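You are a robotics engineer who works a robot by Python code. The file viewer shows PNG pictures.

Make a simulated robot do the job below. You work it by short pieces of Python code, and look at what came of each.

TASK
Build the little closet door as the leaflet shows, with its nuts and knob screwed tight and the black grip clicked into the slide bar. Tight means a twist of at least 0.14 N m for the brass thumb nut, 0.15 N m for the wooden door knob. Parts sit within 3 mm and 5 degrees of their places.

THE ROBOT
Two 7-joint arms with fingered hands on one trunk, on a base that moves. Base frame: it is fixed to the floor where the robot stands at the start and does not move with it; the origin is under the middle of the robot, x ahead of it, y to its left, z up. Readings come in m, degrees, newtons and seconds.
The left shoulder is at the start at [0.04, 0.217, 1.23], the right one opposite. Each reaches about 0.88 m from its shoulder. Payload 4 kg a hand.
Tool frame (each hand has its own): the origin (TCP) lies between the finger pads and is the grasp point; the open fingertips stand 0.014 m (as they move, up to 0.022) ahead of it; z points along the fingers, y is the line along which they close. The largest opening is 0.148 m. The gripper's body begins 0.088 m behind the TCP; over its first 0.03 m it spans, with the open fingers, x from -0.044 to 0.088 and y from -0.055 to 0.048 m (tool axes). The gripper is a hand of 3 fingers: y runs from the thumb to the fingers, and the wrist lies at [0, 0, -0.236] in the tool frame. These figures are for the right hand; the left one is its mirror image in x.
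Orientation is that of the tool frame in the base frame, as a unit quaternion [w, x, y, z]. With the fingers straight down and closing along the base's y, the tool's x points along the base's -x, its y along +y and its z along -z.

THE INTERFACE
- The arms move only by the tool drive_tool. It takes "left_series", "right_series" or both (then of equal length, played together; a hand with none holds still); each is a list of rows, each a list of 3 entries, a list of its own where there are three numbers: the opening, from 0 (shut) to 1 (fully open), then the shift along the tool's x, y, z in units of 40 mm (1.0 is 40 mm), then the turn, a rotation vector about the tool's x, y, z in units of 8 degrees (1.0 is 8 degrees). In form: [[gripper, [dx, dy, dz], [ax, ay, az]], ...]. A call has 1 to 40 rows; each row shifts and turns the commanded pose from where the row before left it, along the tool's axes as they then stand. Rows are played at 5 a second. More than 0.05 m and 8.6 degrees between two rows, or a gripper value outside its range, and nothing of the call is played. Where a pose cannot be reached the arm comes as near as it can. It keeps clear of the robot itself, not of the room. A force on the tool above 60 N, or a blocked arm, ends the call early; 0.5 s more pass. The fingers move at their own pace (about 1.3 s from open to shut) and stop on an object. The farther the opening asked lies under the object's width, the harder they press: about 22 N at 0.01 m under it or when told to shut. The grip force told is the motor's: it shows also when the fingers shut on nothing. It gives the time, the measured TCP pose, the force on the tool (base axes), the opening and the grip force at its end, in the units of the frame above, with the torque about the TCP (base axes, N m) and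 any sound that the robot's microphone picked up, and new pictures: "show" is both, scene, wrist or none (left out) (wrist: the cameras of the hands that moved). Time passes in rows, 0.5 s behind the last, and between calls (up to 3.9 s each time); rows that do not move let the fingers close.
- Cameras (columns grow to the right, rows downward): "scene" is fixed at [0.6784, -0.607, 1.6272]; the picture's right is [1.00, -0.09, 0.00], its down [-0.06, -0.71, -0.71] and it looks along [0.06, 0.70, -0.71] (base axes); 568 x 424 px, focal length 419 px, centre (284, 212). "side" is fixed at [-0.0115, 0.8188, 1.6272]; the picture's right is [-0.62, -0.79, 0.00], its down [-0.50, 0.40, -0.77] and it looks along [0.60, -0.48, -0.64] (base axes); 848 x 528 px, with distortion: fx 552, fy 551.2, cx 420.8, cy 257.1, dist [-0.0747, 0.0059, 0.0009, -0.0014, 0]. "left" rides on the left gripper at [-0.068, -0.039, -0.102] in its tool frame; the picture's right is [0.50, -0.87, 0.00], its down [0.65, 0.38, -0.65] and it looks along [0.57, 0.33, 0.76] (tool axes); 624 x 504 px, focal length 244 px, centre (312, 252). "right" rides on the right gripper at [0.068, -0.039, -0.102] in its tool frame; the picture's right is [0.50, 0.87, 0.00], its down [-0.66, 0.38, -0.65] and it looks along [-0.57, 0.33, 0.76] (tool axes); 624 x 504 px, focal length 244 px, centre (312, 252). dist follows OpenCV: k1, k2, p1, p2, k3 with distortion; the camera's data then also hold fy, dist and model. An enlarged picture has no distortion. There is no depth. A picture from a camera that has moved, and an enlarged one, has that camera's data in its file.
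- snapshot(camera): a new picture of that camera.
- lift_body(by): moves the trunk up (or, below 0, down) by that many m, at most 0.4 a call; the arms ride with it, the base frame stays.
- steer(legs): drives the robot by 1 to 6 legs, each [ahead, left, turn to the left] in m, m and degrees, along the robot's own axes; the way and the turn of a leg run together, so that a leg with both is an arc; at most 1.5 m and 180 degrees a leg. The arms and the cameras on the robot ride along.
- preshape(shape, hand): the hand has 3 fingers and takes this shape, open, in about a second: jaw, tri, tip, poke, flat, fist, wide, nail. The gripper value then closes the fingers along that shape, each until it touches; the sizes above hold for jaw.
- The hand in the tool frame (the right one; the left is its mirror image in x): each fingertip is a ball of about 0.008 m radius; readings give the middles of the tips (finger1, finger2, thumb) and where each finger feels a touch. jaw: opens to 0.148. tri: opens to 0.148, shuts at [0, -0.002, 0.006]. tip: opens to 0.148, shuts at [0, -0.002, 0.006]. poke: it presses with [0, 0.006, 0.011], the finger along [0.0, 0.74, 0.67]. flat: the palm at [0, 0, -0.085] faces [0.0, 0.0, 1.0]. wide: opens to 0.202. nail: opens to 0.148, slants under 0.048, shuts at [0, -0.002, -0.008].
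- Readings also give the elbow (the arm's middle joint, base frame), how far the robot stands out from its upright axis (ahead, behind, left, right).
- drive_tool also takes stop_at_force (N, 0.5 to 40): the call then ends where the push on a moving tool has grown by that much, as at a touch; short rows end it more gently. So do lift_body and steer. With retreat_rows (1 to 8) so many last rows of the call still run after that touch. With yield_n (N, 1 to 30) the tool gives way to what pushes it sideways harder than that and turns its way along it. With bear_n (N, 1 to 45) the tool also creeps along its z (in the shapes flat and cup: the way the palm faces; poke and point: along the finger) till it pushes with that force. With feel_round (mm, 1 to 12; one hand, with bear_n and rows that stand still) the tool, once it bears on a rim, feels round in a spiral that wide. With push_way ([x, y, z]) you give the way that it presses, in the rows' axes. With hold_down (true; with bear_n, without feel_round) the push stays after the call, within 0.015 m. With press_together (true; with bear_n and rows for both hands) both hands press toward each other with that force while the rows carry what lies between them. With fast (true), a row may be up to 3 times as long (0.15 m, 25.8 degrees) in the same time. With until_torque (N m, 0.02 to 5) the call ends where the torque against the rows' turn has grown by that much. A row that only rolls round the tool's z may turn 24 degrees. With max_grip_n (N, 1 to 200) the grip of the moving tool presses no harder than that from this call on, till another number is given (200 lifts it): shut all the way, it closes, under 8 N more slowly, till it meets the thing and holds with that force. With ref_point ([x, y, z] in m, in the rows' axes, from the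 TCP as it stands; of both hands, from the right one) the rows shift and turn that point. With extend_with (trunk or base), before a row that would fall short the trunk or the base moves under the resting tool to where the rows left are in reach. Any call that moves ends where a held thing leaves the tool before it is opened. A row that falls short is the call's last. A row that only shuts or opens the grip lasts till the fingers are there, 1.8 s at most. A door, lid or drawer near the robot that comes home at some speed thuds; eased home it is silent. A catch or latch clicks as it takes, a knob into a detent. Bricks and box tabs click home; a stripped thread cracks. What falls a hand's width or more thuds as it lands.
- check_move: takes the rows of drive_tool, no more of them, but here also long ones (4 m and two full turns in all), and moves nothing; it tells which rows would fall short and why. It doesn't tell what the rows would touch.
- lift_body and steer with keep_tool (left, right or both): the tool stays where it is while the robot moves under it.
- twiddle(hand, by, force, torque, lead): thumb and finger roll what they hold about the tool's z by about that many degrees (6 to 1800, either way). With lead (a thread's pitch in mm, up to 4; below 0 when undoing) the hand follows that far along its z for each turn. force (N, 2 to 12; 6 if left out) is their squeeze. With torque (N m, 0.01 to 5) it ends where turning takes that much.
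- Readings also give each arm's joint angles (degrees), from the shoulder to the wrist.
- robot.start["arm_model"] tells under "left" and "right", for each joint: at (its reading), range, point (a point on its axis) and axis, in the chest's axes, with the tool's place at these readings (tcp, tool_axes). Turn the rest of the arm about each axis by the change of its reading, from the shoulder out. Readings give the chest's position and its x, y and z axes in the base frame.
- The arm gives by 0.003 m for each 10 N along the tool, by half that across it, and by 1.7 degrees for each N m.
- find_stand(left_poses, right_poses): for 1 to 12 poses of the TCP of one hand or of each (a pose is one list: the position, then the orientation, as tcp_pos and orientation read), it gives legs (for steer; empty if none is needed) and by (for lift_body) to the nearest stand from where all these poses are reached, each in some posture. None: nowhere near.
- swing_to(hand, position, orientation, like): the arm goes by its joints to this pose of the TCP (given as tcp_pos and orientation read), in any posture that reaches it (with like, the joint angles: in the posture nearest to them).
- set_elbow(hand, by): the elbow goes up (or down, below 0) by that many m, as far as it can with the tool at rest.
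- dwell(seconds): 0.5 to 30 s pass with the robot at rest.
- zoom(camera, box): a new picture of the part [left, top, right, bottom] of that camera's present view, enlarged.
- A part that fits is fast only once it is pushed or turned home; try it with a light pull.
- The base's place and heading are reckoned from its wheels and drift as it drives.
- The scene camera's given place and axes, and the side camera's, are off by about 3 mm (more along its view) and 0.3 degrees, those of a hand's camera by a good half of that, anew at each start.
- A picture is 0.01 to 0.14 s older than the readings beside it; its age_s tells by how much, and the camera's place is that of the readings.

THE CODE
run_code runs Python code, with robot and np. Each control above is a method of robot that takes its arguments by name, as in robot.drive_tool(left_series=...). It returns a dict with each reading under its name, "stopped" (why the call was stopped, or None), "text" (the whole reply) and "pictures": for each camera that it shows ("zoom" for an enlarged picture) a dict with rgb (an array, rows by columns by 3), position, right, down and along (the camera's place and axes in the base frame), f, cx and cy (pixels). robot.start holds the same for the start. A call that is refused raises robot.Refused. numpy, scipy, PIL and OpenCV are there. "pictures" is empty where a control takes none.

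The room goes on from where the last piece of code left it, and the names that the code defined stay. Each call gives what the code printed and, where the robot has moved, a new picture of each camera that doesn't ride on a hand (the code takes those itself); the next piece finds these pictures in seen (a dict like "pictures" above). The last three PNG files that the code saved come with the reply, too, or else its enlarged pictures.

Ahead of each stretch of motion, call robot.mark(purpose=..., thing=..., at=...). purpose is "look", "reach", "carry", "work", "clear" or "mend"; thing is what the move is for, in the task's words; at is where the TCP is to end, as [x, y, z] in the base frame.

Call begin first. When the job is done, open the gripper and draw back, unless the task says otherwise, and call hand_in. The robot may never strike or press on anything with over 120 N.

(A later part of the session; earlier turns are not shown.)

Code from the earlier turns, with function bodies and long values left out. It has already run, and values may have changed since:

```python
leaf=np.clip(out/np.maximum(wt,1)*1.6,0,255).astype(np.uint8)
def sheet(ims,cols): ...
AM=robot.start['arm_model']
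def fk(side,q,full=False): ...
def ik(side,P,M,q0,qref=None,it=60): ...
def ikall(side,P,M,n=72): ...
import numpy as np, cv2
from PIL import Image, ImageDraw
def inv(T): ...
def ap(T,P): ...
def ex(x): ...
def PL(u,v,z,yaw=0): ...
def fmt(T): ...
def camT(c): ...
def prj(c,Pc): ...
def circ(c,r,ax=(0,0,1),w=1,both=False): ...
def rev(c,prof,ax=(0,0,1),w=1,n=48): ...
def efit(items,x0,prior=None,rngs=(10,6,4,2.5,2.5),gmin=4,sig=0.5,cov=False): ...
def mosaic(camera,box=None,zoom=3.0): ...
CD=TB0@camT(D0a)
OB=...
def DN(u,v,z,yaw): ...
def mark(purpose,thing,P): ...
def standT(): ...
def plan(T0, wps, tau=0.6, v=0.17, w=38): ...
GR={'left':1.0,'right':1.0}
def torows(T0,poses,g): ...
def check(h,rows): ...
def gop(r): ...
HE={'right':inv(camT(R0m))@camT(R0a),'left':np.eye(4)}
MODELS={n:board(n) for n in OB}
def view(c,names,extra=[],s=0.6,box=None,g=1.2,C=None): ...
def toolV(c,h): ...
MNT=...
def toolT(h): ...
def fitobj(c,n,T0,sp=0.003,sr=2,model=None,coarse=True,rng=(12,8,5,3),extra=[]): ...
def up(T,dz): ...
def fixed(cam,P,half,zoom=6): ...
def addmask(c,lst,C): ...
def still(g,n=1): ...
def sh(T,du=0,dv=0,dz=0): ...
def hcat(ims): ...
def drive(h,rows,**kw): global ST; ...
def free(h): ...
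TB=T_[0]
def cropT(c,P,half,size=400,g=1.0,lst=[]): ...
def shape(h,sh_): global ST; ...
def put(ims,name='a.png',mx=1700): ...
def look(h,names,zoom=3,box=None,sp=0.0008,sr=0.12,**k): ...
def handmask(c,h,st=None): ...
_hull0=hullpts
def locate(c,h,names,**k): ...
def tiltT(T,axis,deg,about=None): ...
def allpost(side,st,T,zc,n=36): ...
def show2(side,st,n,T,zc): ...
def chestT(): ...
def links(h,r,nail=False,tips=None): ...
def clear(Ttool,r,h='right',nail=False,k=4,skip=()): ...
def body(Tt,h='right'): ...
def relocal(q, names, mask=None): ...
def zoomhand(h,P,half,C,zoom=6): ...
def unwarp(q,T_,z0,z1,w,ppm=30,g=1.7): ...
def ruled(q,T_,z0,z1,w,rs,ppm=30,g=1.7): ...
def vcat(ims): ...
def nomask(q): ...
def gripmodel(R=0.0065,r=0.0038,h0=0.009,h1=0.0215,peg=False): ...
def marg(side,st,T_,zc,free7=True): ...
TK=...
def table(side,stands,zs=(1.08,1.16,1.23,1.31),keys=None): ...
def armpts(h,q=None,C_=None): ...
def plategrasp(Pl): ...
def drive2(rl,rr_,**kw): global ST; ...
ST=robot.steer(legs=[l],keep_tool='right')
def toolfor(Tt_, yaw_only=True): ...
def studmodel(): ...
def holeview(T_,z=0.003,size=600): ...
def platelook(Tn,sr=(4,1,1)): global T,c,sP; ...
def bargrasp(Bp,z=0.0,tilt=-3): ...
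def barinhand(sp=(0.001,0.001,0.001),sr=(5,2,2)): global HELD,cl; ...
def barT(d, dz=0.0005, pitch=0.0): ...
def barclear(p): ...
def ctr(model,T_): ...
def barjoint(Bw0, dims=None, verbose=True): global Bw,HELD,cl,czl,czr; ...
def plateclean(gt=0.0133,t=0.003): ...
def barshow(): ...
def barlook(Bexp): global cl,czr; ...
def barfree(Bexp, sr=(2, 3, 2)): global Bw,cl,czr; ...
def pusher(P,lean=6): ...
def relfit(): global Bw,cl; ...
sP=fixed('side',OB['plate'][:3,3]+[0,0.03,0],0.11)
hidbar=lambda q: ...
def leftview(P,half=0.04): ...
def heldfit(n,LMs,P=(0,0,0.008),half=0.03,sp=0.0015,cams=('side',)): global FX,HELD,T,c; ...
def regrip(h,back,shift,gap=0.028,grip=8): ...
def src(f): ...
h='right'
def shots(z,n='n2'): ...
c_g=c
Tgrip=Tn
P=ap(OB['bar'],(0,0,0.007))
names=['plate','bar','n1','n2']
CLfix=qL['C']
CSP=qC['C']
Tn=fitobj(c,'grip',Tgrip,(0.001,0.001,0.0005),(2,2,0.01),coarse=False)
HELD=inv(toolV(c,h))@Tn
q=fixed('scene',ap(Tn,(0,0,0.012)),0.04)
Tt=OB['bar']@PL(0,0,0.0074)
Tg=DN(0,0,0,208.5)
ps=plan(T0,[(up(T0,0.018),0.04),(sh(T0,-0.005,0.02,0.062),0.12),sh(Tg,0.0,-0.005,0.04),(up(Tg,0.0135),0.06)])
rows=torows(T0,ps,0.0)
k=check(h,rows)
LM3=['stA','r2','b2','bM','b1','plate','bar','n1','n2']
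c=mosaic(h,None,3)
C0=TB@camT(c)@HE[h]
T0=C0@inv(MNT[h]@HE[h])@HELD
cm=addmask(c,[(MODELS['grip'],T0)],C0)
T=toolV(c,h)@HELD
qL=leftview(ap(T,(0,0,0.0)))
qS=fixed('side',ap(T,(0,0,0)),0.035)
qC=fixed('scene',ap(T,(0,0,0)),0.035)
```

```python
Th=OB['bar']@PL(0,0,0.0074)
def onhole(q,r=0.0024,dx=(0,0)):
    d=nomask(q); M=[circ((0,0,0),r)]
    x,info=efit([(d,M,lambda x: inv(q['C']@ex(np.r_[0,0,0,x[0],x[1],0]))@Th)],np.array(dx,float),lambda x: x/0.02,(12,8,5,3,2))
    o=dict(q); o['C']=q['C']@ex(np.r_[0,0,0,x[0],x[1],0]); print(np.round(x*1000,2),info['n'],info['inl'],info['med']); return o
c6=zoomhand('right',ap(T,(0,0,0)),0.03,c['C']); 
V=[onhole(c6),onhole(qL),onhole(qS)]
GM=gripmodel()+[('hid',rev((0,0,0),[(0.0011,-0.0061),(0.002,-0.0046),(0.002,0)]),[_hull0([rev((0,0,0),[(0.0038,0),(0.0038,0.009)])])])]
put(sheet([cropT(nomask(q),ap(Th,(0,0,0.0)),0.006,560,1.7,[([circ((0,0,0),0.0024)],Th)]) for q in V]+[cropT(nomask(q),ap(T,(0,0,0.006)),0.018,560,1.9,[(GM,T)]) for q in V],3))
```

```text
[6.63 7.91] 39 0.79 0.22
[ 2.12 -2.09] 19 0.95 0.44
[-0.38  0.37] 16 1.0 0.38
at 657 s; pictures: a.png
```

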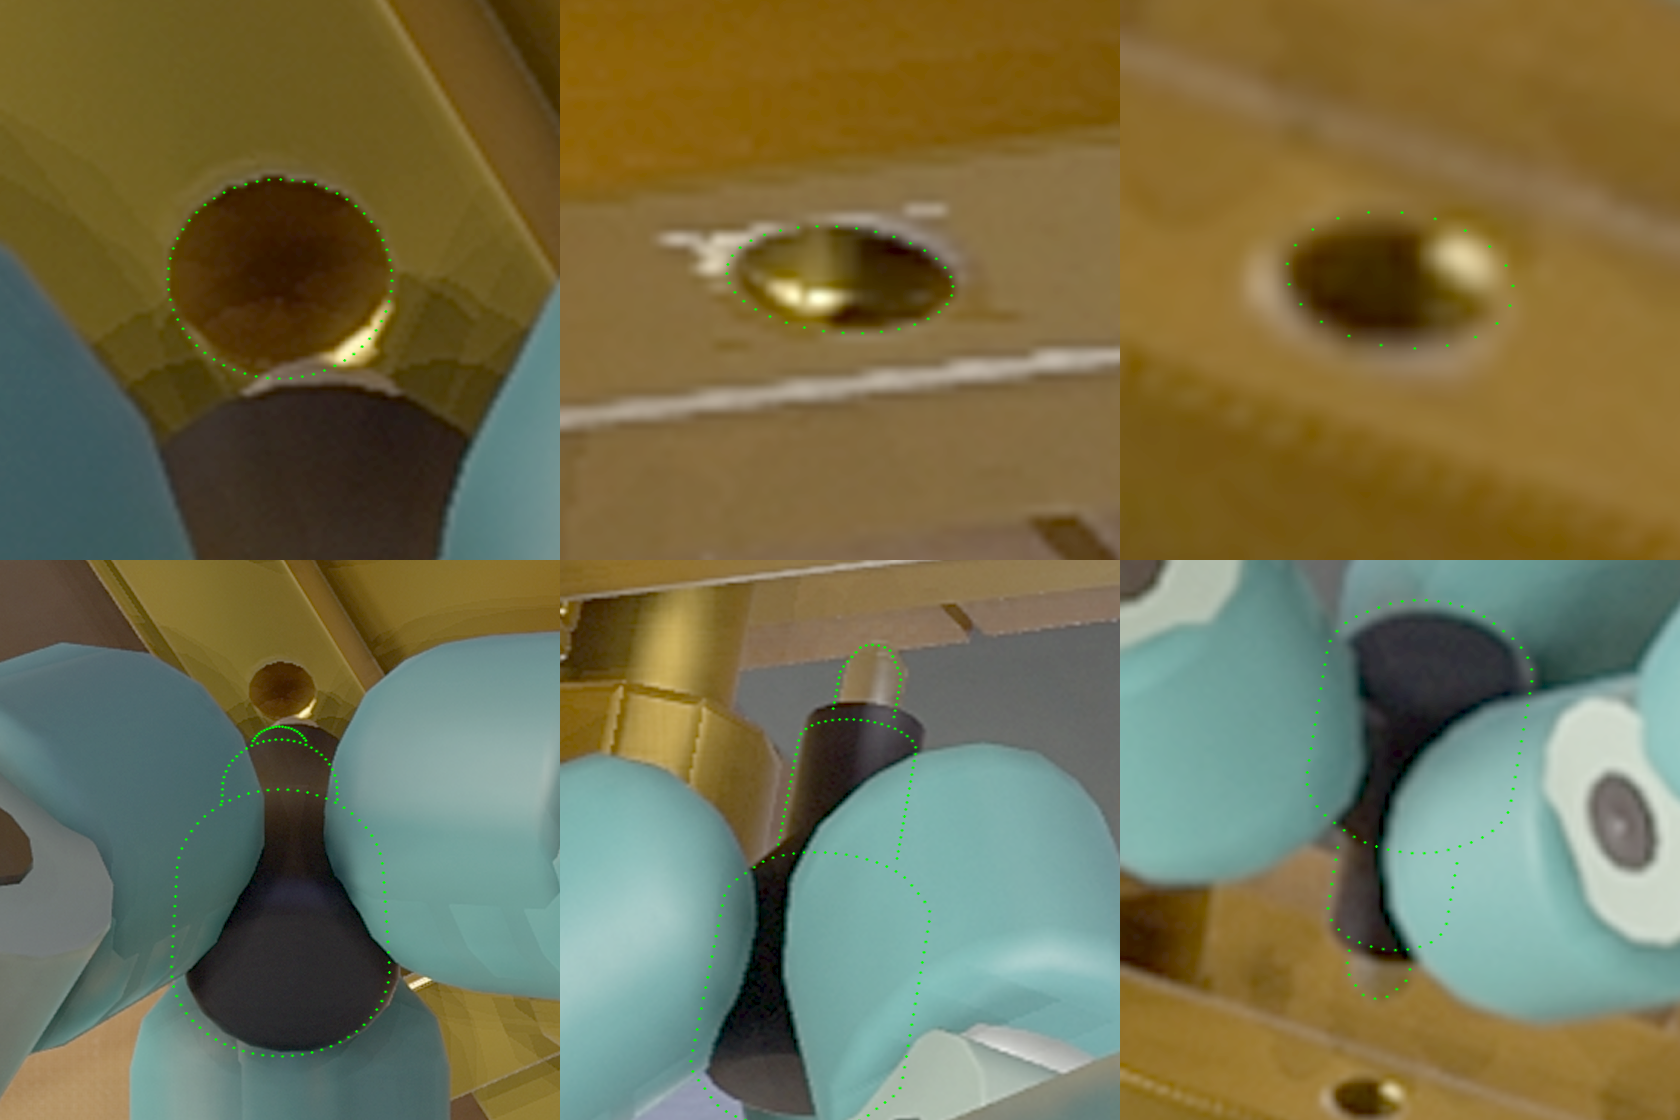

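```python
def tealmask(q,d=5):
    r=q['rgb'].astype(int); m=((r[...,1]-r[...,0]>14)&(r[...,2]-r[...,0]>14)&(r[...,1]>45)).astype(np.uint8)
    m=cv2.morphologyEx(m,cv2.MORPH_OPEN,np.ones((5,5),np.uint8)); m=cv2.dilate(m,np.ones((2*d+1,2*d+1),np.uint8)); o=dict(q); o['mask']=m>0; return o
def gm(L=0.0051): return gripmodel(R=0.0064)+[('hid',rev((0,0,0),[(0.0011,-L),(0.002,-L+0.0013),(0.002,0)]),[_hull0([rev((0,0,0),[(0.0038,0),(0.0038,0.009)])])])]
GM=gm(); Vm=[tealmask(q,3) for q in V]
T1=sh(T,0.0001,-0.0008,-0.0008)
T1=fitobj(Vm[0],'grip',T1,0.001,(2,2,0.01),model=GM,coarse=False,extra=Vm[1:]); T1=fitobj(Vm[0],'grip',T1,0.001,(2,2,0.01),model=GM,coarse=False,extra=Vm[1:])
tip=ap(T1,(0,0,-0.005)); print('tip off hole',np.round((tip-Th[:3,3])*1000,2),'tilt',np.round(np.degrees(T1[:2,2]),1))
put([cropT(nomask(q),ap(T1,(0,0,0.005)),0.02,560,1.9,[(GM,T1),([circ((0,0,0),0.0024)],Th)]) for q in V])
```

```text
grip [-79.66 -142.61 876.19]mm yaw -1.33 ry -4.11 rx -2.74 n 113 inl 0.52 med 0.91 sd [0.05 0.06 0.06] [0.25 0.27 0.01]
grip [-79.64 -142.62 876.18]mm yaw -1.30 ry -4.61 rx -3.06 n 113 inl 0.56 med 0.89 sd [0.06 0.06 0.06] [0.26 0.27 0.01]
tip off hole [ 1.25 -1.5   8.11] tilt [-4.5  3.2]
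at 657 s; pictures: a.png
```

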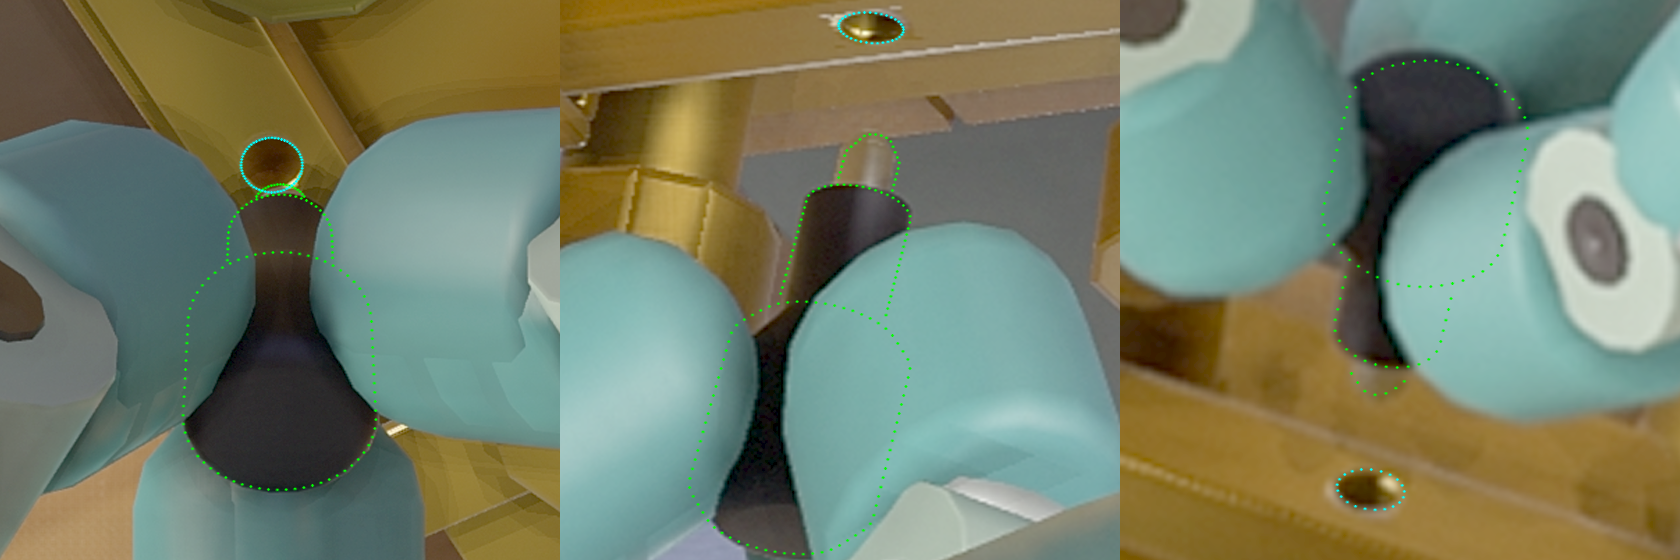

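```python
Tv0=PL(*T1[:3,3])
put([ruled(nomask(q),Tv0,-0.016,0.026,0.012,[0.002,0.0038,0.0064],ppm=30,g=2.3) for q in V[1:]],mx=1300)
im=vcat([ruled(nomask(q),Tv0,-0.016,0.026,0.010,[0.002,0.0038,0.0064],ppm=30,g=2.3) for q in V[1:]]); put(im)
```

```text
down in the picture is [ 0.89 -0.46  0.  ]
down in the picture is [0.96 0.27 0.  ]
down in the picture is [ 0.89 -0.46  0.  ]
down in the picture is [0.96 0.27 0.  ]
at 657 s; pictures: a.png
```

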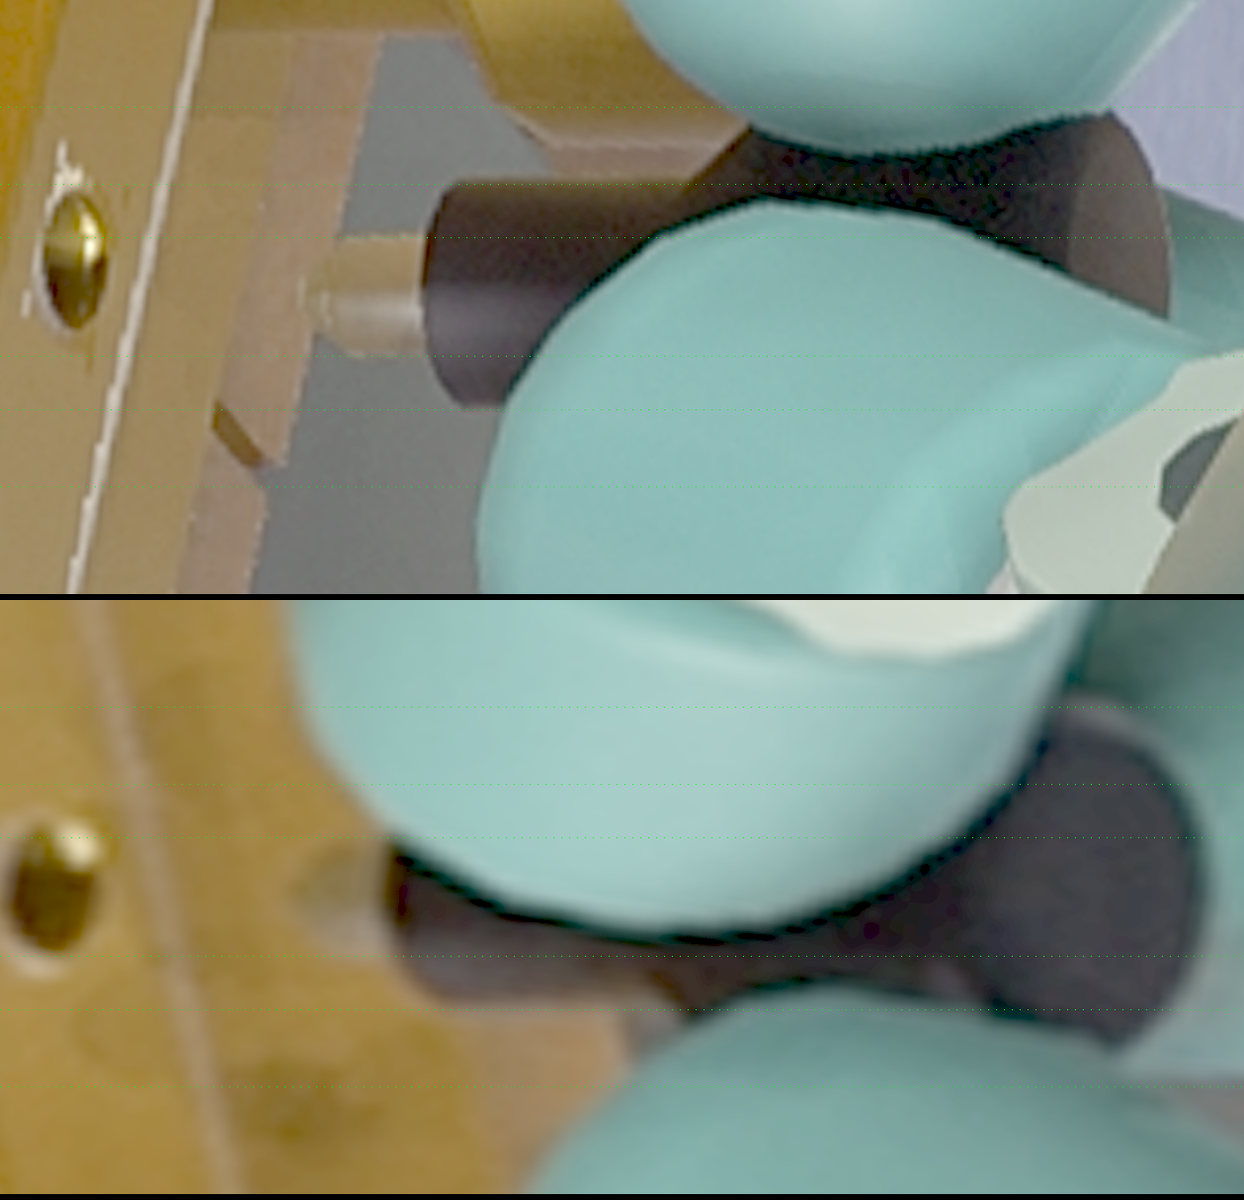

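```python
free(h); T0=toolT(h); Tb=sh(T0,-0.0005,0.00115,-0.0055); Te=sh(T0,-0.0005,0.00115,-0.0135)
mark('carry','black grip',Te[:3,3])
drive(h,torows(T0,plan(T0,[(Tb,0.010),(Te,0.007)],tau=0.2),0.0),stop_at_force=3); print(ST[h+'_fingertips'])
def gripviews():
    P=ap(Th,(0,0,0.004)); qL=leftview(P,0.03); qL['C']=V[1]['C']; qS=fixed('side',P,0.03); qS['C']=V[2]['C']
    put(vcat([ruled(nomask(q),Th,-0.008,0.034,0.010,[0.002,0.0038,0.0064],ppm=30,g=2.3) for q in (qL,qS)])); return qL,qS
_=gripviews()
```

```text
r t=660  | TCP [ -81.4 -141.7  886.6] yaw -151.5 z [ 0. -0.] | F [0.5 0.3 1.9] M [-0.   -0.01 -0.04] | gap 0.0081 gf 15.2 | q [104, 16, -99, 109, -108, 98, 10]
    right_touch: [[0.0054, 0.0029, 0.0049], [-0.006, 0.003, 0.0063], [-0.0001, -0.0069, 0.0059]] || heard: snap
[[0.0098, 0.0043, 0.0049], [-0.01, 0.0052, 0.006], [0.0001, -0.011, 0.0042]]
down in the picture is [ 0.88 -0.47 -0.  ]
down in the picture is [ 0.96  0.27 -0.  ]
at 660 s; pictures: scene, side, a.png
```

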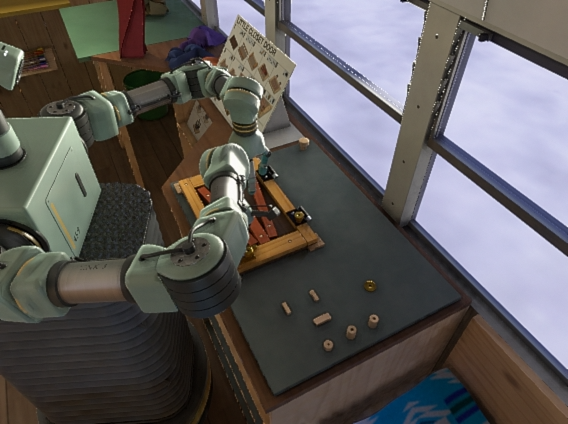

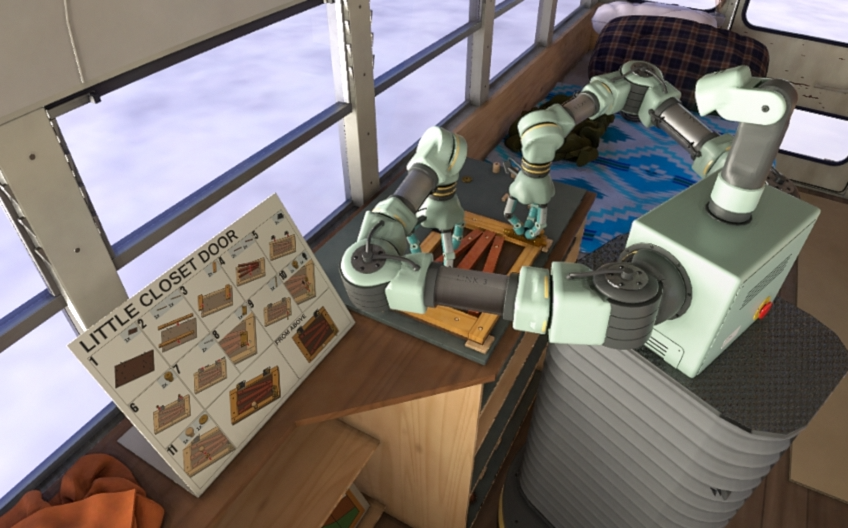

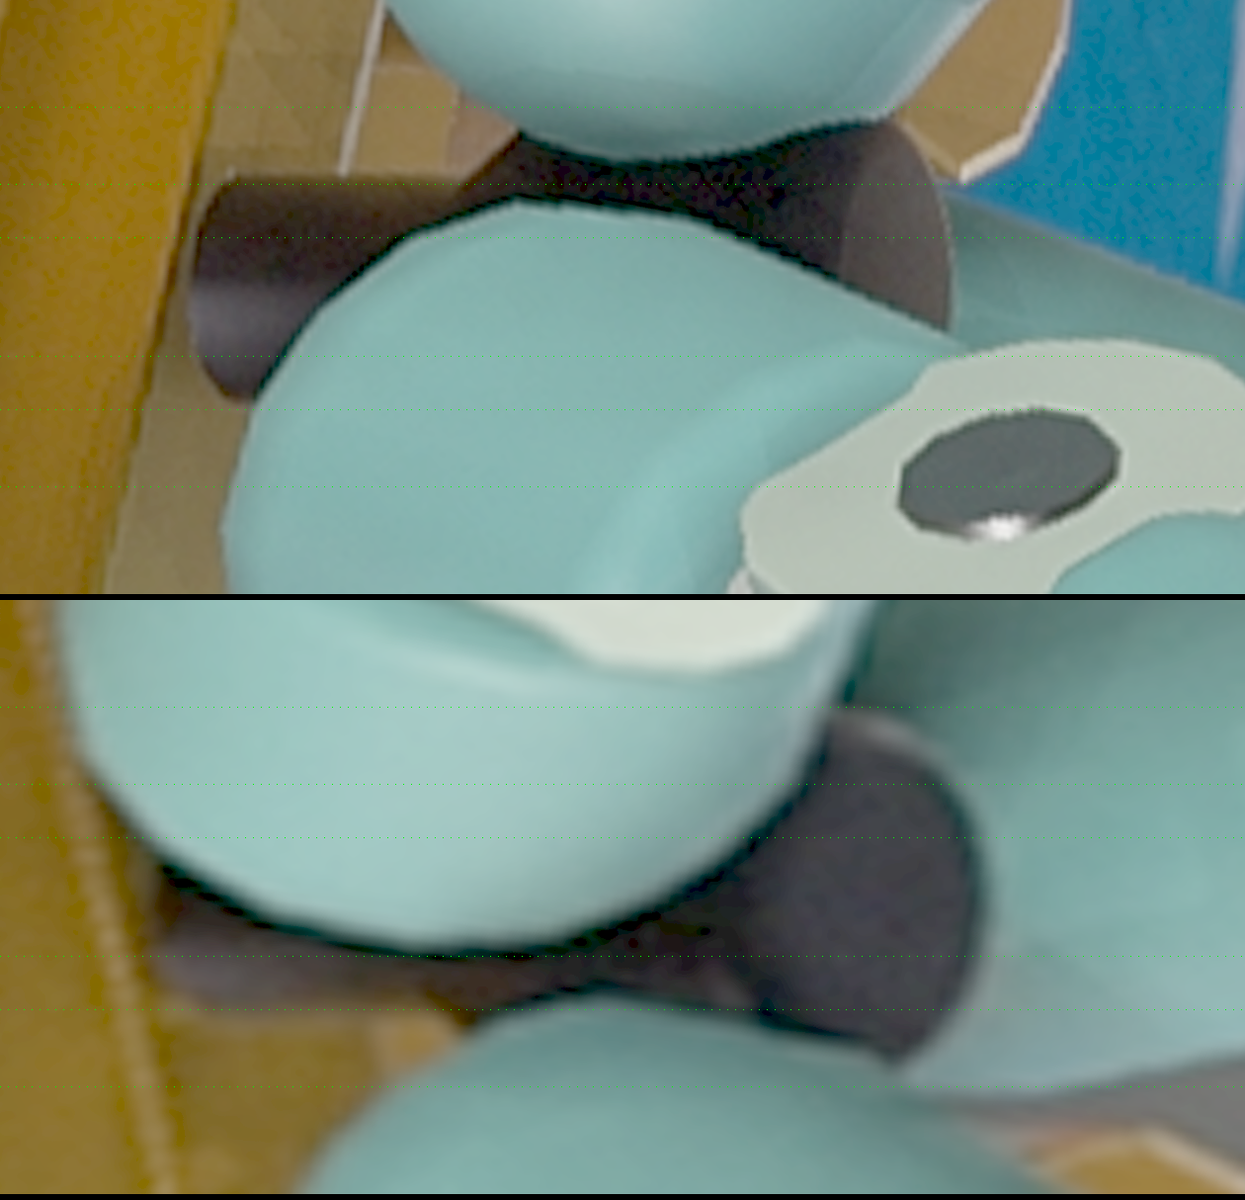

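```python
mark('work','black grip',toolT(h)[:3,3])
zrow=lambda d,g=0.0:[[g,[0,0,d/0.04],[0,0,0]]]
drive(h,zrow(0.001)*2+still(0.0,3))
drive(h,zrow(-0.0015)*2+zrow(-0.0008)*2+still(0.0,3))
_=gripviews()
```

```text
r t=661  | TCP [ -81.3 -141.4  886.1] yaw -151.6 z [ 0. -0.] | F [ 0.5 -1.1  4.6] M [0.03 0.03 0.  ] | gap 0.0084 gf 22.1 | q [104, 16, -99, 109, -109, 98, 10]
    right_touch: [[0.0052, 0.0029, 0.005], [-0.0057, 0.0031, 0.0066], [-0.001, -0.0064, 0.0047]]
r t=663  | TCP [ -81.3 -141.2  887.2] yaw -151.5 z [ 0. -0.] | F [ 0.2  0.  -2.3] M [ 0.01 -0.    0.02] | gap 0.0073 gf 21.5 | q [104, 16, -98, 109, -108, 98, 10]
    right_touch: [[0.0044, 0.0033, 0.0048], [-0.0062, 0.0028, 0.006], [-0.0001, -0.0054, 0.0059]]
down in the picture is [ 0.88 -0.47 -0.  ]
down in the picture is [ 0.96  0.27 -0.  ]
at 663 s; pictures: scene, side, a.png
```

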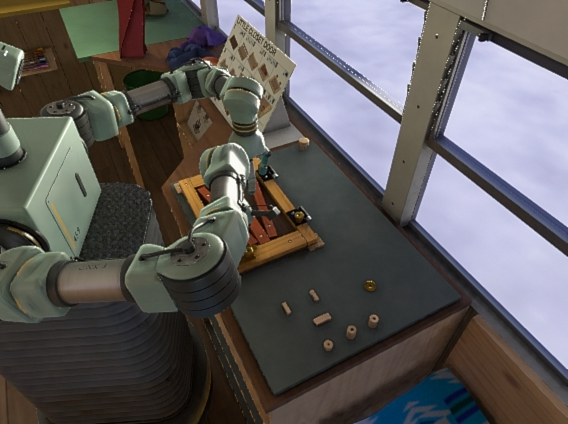

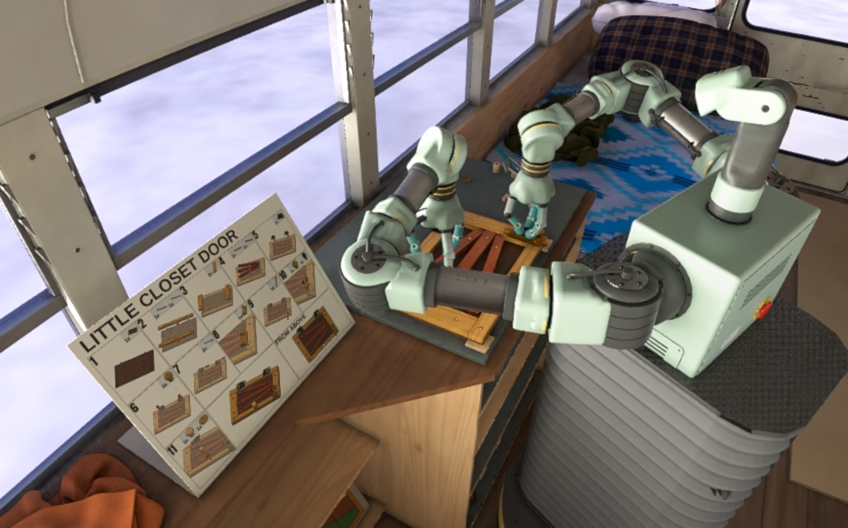

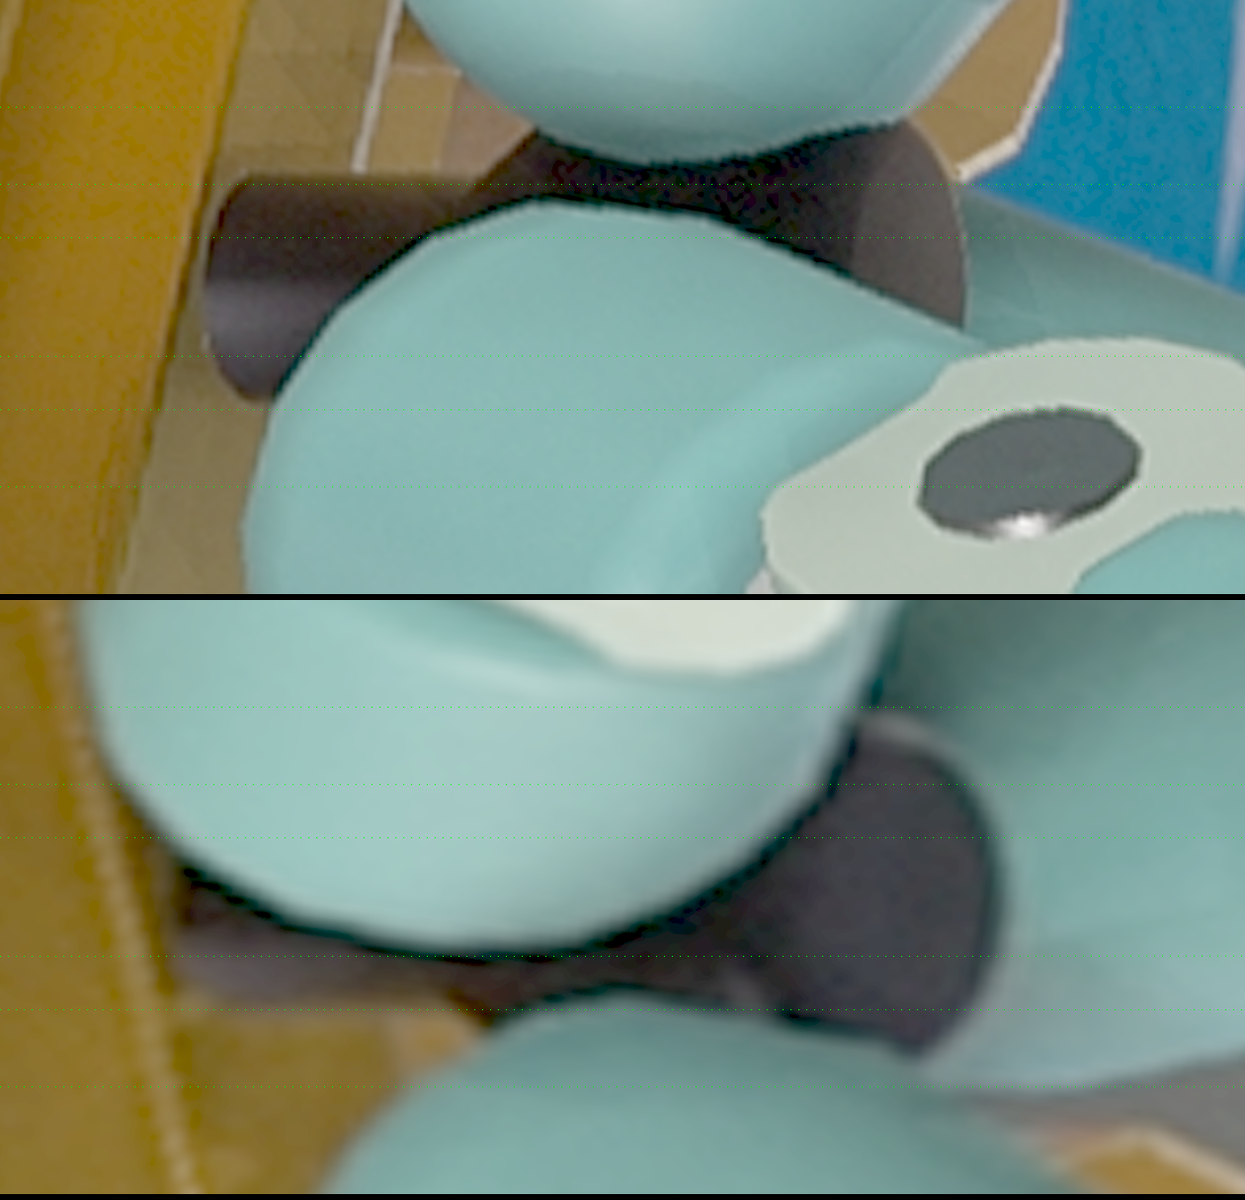

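```python
for k_ in ('knob','washer','sK'): print(k_,fmt(TK[k_][0]),TK[k_][1])
print(standT(),ST['chest position'],ST['trunk travel left (down, up)']); print(ST['left_joint angles'],fmt(toolT('left')))
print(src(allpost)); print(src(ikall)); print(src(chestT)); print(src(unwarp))
print({s:[j['range'] for j in robot.start['arm_model'][s]['joints']] if 'joints' in robot.start['arm_model'][s] else list(robot.start['arm_model'][s].keys()) for s in ('left','right')})
qk=fixed('scene',ap(OB['knob'],(0,0,0.016)),0.09); qk2=fixed('side',ap(OB['knob'],(0,0,0.016)),0.09); qw=fixed('scene',(0.1608,-0.3452,0.832),0.04)
put([view(qk,['knob'],s=560/qk['rgb'].shape[1]),view(qk2,['knob'],s=560/qk2['rgb'].shape[1]),view(qw,[],s=560/qw['rgb'].shape[1])])
Image.fromarray(leaf).save('b.png'); print(leaf.shape)
```

```text
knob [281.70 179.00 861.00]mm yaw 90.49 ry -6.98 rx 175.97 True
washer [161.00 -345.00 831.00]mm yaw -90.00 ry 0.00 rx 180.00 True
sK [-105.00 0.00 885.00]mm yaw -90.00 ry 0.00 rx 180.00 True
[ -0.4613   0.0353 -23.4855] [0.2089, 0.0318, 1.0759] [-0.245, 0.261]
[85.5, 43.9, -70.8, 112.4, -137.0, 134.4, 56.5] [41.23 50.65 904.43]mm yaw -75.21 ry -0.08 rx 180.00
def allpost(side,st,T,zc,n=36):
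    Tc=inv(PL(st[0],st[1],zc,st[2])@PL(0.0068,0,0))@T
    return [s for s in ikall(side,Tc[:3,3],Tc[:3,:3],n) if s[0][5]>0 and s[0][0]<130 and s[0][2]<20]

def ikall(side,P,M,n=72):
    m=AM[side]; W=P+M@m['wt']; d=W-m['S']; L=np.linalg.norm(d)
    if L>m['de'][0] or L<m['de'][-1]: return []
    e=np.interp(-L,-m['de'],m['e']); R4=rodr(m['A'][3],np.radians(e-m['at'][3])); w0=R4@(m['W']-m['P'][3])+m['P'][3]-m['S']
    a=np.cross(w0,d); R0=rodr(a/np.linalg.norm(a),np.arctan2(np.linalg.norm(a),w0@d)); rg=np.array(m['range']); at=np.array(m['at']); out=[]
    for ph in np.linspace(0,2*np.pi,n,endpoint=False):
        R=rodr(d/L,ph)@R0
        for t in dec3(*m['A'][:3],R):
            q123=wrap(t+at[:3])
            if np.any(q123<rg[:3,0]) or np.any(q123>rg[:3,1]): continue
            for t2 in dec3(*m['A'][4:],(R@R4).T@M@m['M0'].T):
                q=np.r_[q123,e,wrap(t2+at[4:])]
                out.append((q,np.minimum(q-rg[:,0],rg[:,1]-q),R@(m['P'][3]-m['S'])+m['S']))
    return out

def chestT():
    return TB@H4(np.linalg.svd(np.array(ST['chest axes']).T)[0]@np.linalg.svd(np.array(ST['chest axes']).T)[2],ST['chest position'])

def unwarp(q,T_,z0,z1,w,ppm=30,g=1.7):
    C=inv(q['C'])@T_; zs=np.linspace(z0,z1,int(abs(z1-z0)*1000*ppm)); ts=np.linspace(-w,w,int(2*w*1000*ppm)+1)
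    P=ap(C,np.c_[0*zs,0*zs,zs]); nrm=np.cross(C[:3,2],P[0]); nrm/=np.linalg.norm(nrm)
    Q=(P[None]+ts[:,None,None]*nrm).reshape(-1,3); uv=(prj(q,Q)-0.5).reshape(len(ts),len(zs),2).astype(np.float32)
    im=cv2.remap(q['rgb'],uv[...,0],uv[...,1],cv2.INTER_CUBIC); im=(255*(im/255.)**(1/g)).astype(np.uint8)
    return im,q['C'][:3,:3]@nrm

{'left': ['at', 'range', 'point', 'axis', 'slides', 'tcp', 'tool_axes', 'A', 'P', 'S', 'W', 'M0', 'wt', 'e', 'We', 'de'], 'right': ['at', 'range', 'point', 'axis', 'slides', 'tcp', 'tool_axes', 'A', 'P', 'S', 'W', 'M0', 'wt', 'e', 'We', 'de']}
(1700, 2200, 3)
at 663 s; pictures: a.png
```

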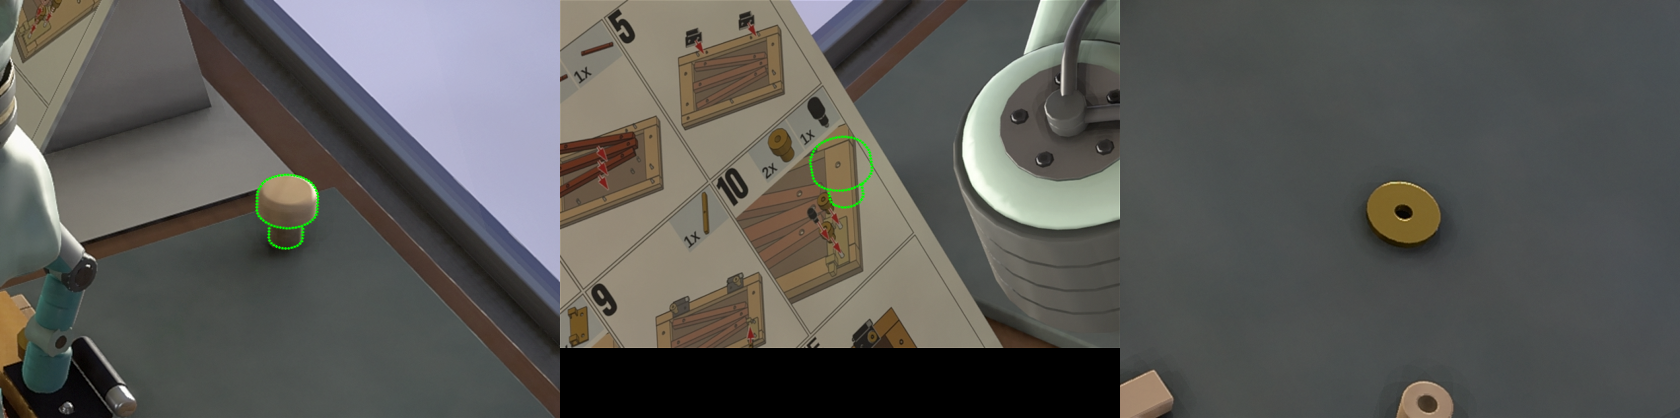

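```python
print(AM['left']['range'],AM['right']['range'])
print(ST['time'],ST['right_finger_gap'],fmt(toolT('right')))
put(leaf[1000:1700,1100:2200])
stands=[tuple(np.round(standT(),3)),(-0.47,0.02,-12),(-0.47,0,0),(-0.46,-0.05,0),(-0.46,0.0,8)]
table('left',stands,zs=(1.076,1.16),keys=['knob','sK']); table('right',stands,zs=(1.076,1.16),keys=['washer','sK'])
```

```text
[[-66.0, 170.0], [-23.0, 147.0], [-147.0, 147.0], [2.0, 144.0], [-164.0, 164.0], [-164.0, 164.0], [-172.0, 172.0]] [[-66.0, 170.0], [-23.0, 147.0], [-147.0, 147.0], [2.0, 144.0], [-164.0, 164.0], [-164.0, 164.0], [-172.0, 172.0]]
663.0 0.0073 [-80.71 -141.38 887.53]mm yaw -61.52 ry -0.23 rx -179.93
left ['knob', 'sK']
(np.float64(-0.461), np.float64(0.035), np.float64(-23.485)) 1.076 [36, 10]
(np.float64(-0.461), np.float64(0.035), np.float64(-23.485)) 1.16 [36, 10]
(-0.47, 0.02, -12) 1.076 [-99, 19]
(-0.47, 0.02, -12) 1.16 [-99, 19]
(-0.47, 0, 0) 1.076 [-99, 26]
(-0.47, 0, 0) 1.16 [-99, 26]
(-0.46, -0.05, 0) 1.076 [-99, 18]
(-0.46, -0.05, 0) 1.16 [-99, 18]
(-0.46, 0.0, 8) 1.076 [-99, 29]
(-0.46, 0.0, 8) 1.16 [-99, 29]
right ['washer', 'sK']
(np.float64(-0.461), np.float64(0.035), np.float64(-23.485)) 1.076 [-99, 19]
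(np.float64(-0.461), np.float64(0.035), np.float64(-23.485)) 1.16 [-99, 18]
(-0.47, 0.02, -12) 1.076 [-99, 27]
(-0.47, 0.02, -12) 1.16 [-99, 27]
(-0.47, 0, 0) 1.076 [46, 26]
(-0.47, 0, 0) 1.16 [47, 26]
(-0.46, -0.05, 0) 1.076 [47, 28]
(-0.46, -0.05, 0) 1.16 [47, 28]
(-0.46, 0.0, 8) 1.076 [45, 18]
(-0.46, 0.0, 8) 1.16 [46, 18]
at 663 s; pictures: a.png
```

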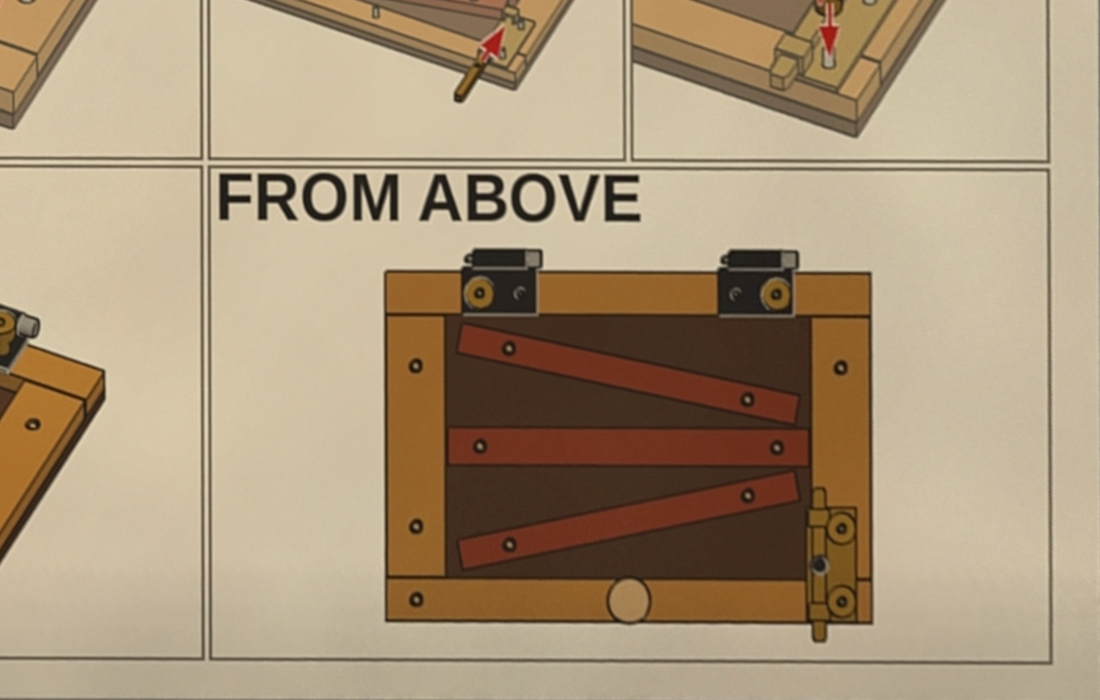

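```python
put(leaf[1130:1700,0:620])
st=standT(); zc=ST['chest position'][2]
def KN(yaw,tv=7,tu=4,z=0.861):
    T=DN(0.2817,0.1789,z,yaw); P=ap(OB['knob'],(0,0,0.025))
    return tiltT(tiltT(T,(1,0,0),tv,about=P),(0,1,0),-tu,about=P)
print(np.round(ap(KN(180),(0,0,-0.236)),3), np.round(ap(TK['knob'][0],(0,0,-0.236)),3))
for yaw in (120,150,180,210,240,270,300):
    show2('left',st,yaw,KN(yaw),zc)
for tv,tu in ((0,0),(3,0),(5,0),(5,3),(7,4),(9,5)):
    T=KN(195,tv,tu); B=body(T,'left'); print(tv,tu,marg('left',st,T,zc),'vmax %.3f umax %.3f'%((B[:,1]+B[:,3]).max(),(B[:,0]+B[:,3]).max()),np.round(B[3],3))
```

```text
[0.265 0.149 1.095] [0.265 0.15  1.095]
120 1.0759 [(42, [97, 39, -104, 51, -121, 105, -57], 1.11), (31, [101, 37, -116, 51, -110, 99, -55], 1.13)]
150 1.0759 [(42, [97, 39, -104, 51, -121, 105, -27], 1.11), (31, [101, 37, -116, 51, -110, 99, -25], 1.13)]
180 1.0759 [(42, [97, 39, -104, 51, -121, 105, 3], 1.11), (31, [101, 37, -116, 51, -110, 99, 5], 1.13)]
210 1.0759 [(42, [97, 39, -104, 51, -121, 105, 33], 1.11), (31, [101, 37, -116, 51, -110, 99, 35], 1.13)]
240 1.0759 [(42, [97, 39, -104, 51, -121, 105, 63], 1.11), (31, [101, 38, -116, 51, -110, 99, 65], 1.13)]
270 1.0759 [(42, [97, 39, -104, 51, -121, 105, 93], 1.11), (31, [101, 38, -116, 51, -110, 99, 95], 1.13)]
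300 1.0759 [(42, [97, 39, -104, 51, -121, 105, 123], 1.11), (31, [101, 38, -116, 51, -110, 99, 125], 1.13)]
0 0 41 vmax 0.280 umax 0.342 [0.282 0.179 1.097 0.06 ]
3 0 40 vmax 0.274 umax 0.342 [0.282 0.166 1.097 0.06 ]
5 0 38 vmax 0.270 umax 0.342 [0.282 0.158 1.096 0.06 ]
5 3 39 vmax 0.270 umax 0.329 [0.269 0.158 1.096 0.06 ]
7 4 36 vmax 0.265 umax 0.325 [0.265 0.149 1.095 0.06 ]
9 5 34 vmax 0.261 umax 0.322 [0.261 0.141 1.093 0.06 ]
at 663 s; pictures: a.png
```

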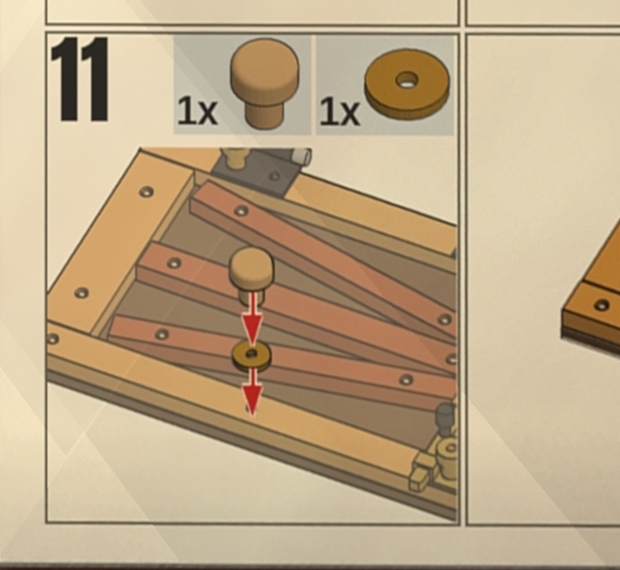

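```python
q=fixed('scene',[[0.25,0.25,0.85],[0.25,0.25,1.08],[0.12,0.22,0.83],[0.38,0.15,0.83]],0.05,4)
im=q['rgb'].copy(); im=(255*(im/255.)**(1/1.4)).astype(np.uint8)
def line3(im,q,A,B,col):
    uv=prj(q,ap(inv(q['C']),np.array([A,B],float))); cv2.line(im,tuple(np.int32(uv[0]).tolist()),tuple(np.int32(uv[1]).tolist()),col,1)
line3(im,q,(0.13,0.237,0.83),(0.28,0.237,1.08),(255,0,0))
for v_ in (0.2,0.25,0.3): line3(im,q,(0.1,v_,0.83),(0.38,v_,0.83),(0,255,0))
for u_ in (0.15,0.2,0.25,0.3,0.35): line3(im,q,(u_,0.15,0.83),(u_,0.35,0.83),(0,255,255))
put(im); print(np.round(CD[:3,3],3))
```

```text
[-0.355  0.839  1.624]
at 663 s; pictures: a.png
```

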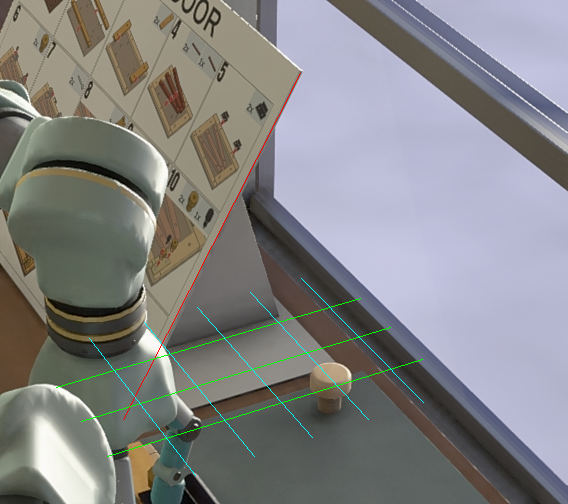

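```python
def dleaf(P):
    A=np.array([0.13,0.83]); B=np.array([0.28,1.08]); e=(B-A)/np.linalg.norm(B-A); Q=P[:,[0,2]]-A; t=np.clip(Q@e,0,np.linalg.norm(B-A)); d=np.linalg.norm(Q-t[:,None]*e,axis=1)
    return np.hypot(d,np.maximum(0,0.237-P[:,1]))
def dwin(P): return np.minimum(np.hypot(np.maximum(0,0.357-P[:,0]),np.maximum(0,np.abs(P[:,2]-1.09)-0.012)),0.378-P[:,0])
def armsweep(hh,ps,r,every=2,q0=None):
    q=np.array(ST[hh+'_joint angles'] if q0 is None else q0,float); C_=chestT(); r=np.broadcast_to(r,len(ps))
    for i,p in enumerate(ps):
        Tc=inv(C_)@p; q,e=ik(hh,Tc[:3,3],Tc[:3,:3],q,it=16); pts=ap(C_,np.array(fk(hh,q,True)[2]))
        L_=links(hh,r[i]); fa=np.array([np.r_[pts[3]*(1-s)+pts[5]*s,0.06] for s in np.linspace(0,1,8)])
        S=np.vstack([body(p,hh),np.c_[ap(p,L_[:,:3]),L_[:,3]],fa])
        if i%every==0 or i==len(ps)-1: print(i,np.round(p[:3,3],3),np.round(q).astype(int),'e%.3f'%e,'leaf %.0f win %.0f'%(1000*(dleaf(S[:,:3])-S[:,3]).min(),1000*(dwin(S[:,:3])-S[:,3]).min()),clear(p,r[i],hh,k=1),'elbow',np.round(pts[3],2))
    return q
free('left'); TL=toolT('left'); Tk=KN(300,7,4,0.8595); Tvia=KN(262,5,3); Tvia[:3,3]=(0.15,0.085,0.95)
psL=plan(TL,[up(TL,0.02),Tvia]); q_=armsweep('left',psL,0.045)
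print('open',armsweep('left',[Tvia],0.082,q0=q_))
Th_=Tk@PL(0,0,-0.035); Tm=KN(298,7,4); Tm[:3,3]=(0.255,0.135,0.925)
ps2=plan(Tvia,[Tm,(Th_,0.08)]); q_=armsweep('left',ps2,np.interp(np.arange(len(ps2)),[0,0.6*len(ps2)],[0.082,0.031]),q0=q_); armsweep('left',[Tk],0.031,q0=q_)
```

```text
0 [0.042 0.051 0.909] [  96   45  -86  111 -123  119   64] e0.000 leaf 168 win 259 [('h1', 39.4)] elbow [0.01 0.33 1.11]
2 [0.052 0.054 0.925] [ 107   45  -98  109 -113  110   72] e0.000 leaf 171 win 253 [('n3', 42.9)] elbow [0.   0.33 1.15]
4 [0.075 0.061 0.932] [ 111   44 -103  104 -112  108   82] e0.000 leaf 150 win 236 [('n3', 43.5)] elbow [-0.    0.33  1.17]
6 [0.098 0.069 0.938] [ 112   44 -105  100 -112  109   92] e0.000 leaf 131 win 216 [('n3', 49.8)] elbow [-0.    0.32  1.17]
8 [0.121 0.076 0.943] [ 113   43 -106   95 -113  110  101] e0.000 leaf 116 win 193 [('n3', 59.0)] elbow [-0.    0.32  1.18]
10 [0.142 0.083 0.948] [ 113   41 -108   89 -114  112  109] e0.000 leaf 105 win 172 [('n3', 59.7)] elbow [-0.    0.31  1.18]
12 [0.15  0.085 0.95 ] [ 113   41 -108   87 -114  112  112] e0.000 leaf 102 win 164 [('n3', 61.5)] elbow [0.   0.31 1.18]
0 [0.15  0.085 0.95 ] [ 113   41 -108   87 -114  112  112] e0.000 leaf 71 win 155 [('n3', 70.7)] elbow [0.   0.31 1.18]
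open [ 113.1603   40.7717 -108.1851   86.9359 -113.9197  112.1002  111.9058]
0 [0.153 0.087 0.949] [ 113   41 -108   86 -114  112  112] e0.000 leaf 69 win 151 [('n3', 68.7)] elbow [0.   0.31 1.18]
2 [0.18  0.099 0.943] [ 112   40 -109   80 -115  112  116] e0.000 leaf 64 win 129 [('n3', 56.8)] elbow [0.   0.3  1.18]
4 [0.22  0.119 0.933] [ 109   39 -109   70 -117  111  122] e0.000 leaf 53 win 86 [('h1tube', 68.4)] elbow [0.01 0.29 1.16]
6 [0.253 0.138 0.922] [ 106   37 -109   59 -118  111  124] e0.000 leaf 37 win 54 [('mat', 72.7)] elbow [0.01 0.28 1.15]
8 [0.269 0.159 0.906] [ 104   37 -109   54 -118  109  123] e0.000 leaf 29 win 38 [('mat', 58.4)] elbow [0.02 0.28 1.14]
10 [0.278 0.172 0.895] [ 102   37 -108   51 -118  108  121] e0.000 leaf 31 win 30 [('mat', 47.5)] elbow [0.02 0.28 1.13]
11 [0.279 0.174 0.894] [ 102   37 -108   51 -118  107  121] e0.000 leaf 31 win 29 [('mat', 46.1)] elbow [0.02 0.28 1.13]
0 [0.281 0.178 0.859] [  98   38 -107   51 -118  104  123] e0.000 leaf 25 win 27 [('mat', 11.5)] elbow [0.02 0.28 1.11]
at 663 s; pictures: none, as the robot has not moved
```

```python
h='right'; g=gop(0.019)
mark('clear','black grip',toolT(h)[:3,3]+[0,0,0.04])
drive(h,zrow(0.0016)+still(g,1),max_grip_n=7)
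free('right'); TR=toolT('right'); Tw=DN(-0.020,-0.533,0.915,190)
psR=plan(TR,[(up(TR,0.035),0.07),Tw]); free('left'); TL=toolT('left'); psL=plan(TL,[up(TL,0.02),Tvia])
mark('reach','wooden door knob',Tvia[:3,3])
drive2(torows(TL,psL,GR['left']),torows(TR,psR,g))
shape('left','tip'); shape('right','nail')
P=ap(OB['bar'],(0,0,0.012)); qS=fixed('side',P,0.07); qS['C']=sP['C']; qC=fixed('scene',P,0.07); qC['C']=CSP
OB['grip']=Th.copy(); names=['bar','n1','n2','grip']
put([view(q,names,s=800/q['rgb'].shape[1],g=1.5) for q in (qS,qC)])
```

```text
r t=664  | TCP [ -81.3 -141.2  886.9] yaw -151.5 z [ 0. -0.] | F [-0.6 -0.2 -0.7] M [-0.01  0.02 -0.03] | gap 0.0226 gf 0.1 | q [104, 16, -98, 109, -108, 98, 10]
l t=670  | TCP [149.6  85.8 949.3] yaw -97.8 z [0.05 0.08] | F [-0.1 -0.5  0. ] M [-0.02 -0.02 -0.04] | gap 0.0731 gf 0.0 | q [98, 43, -82, 89, -140, 136, 100]
r t=670  | TCP [ -19.9 -533.1  914.6] yaw -170.1 z [-0.  0.] | F [ 0.  -0.4  0.2] M [ 0.01 -0.01  0.02] | gap 0.0221 gf 0.1 | q [107, 34, -114, 54, -104, 106, -50]
l t=670  | TCP [149.8  84.6 949.4] yaw -97.8 z [0.05 0.08] | F [-0.1 -0.5  0.1] M [ 0.01  0.01 -0.02] | gap 0.1424 gf 0.0 | q [98, 43, -82, 89, -140, 136, 100]
[[-0.0707, 0.0403, 0.0065], [0.0708, 0.0403, 0.0054], [-0.0005, -0.0813, 0.0064]]
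r t=671  | TCP [ -20.  -533.2  914.5] yaw -170.1 z [-0.  0.] | F [-0.5  0.3 -0.1] M [ 0.04 -0.03  0.  ] | gap 0.1409 gf 0.1 | q [107, 34, -114, 54, -104, 106, -50]
[[0.0701, 0.0396, 0.0061], [-0.0694, 0.0398, 0.0066], [0.0006, -0.0814, 0.0063]]
at 671 s; pictures: scene, side, a.png
```

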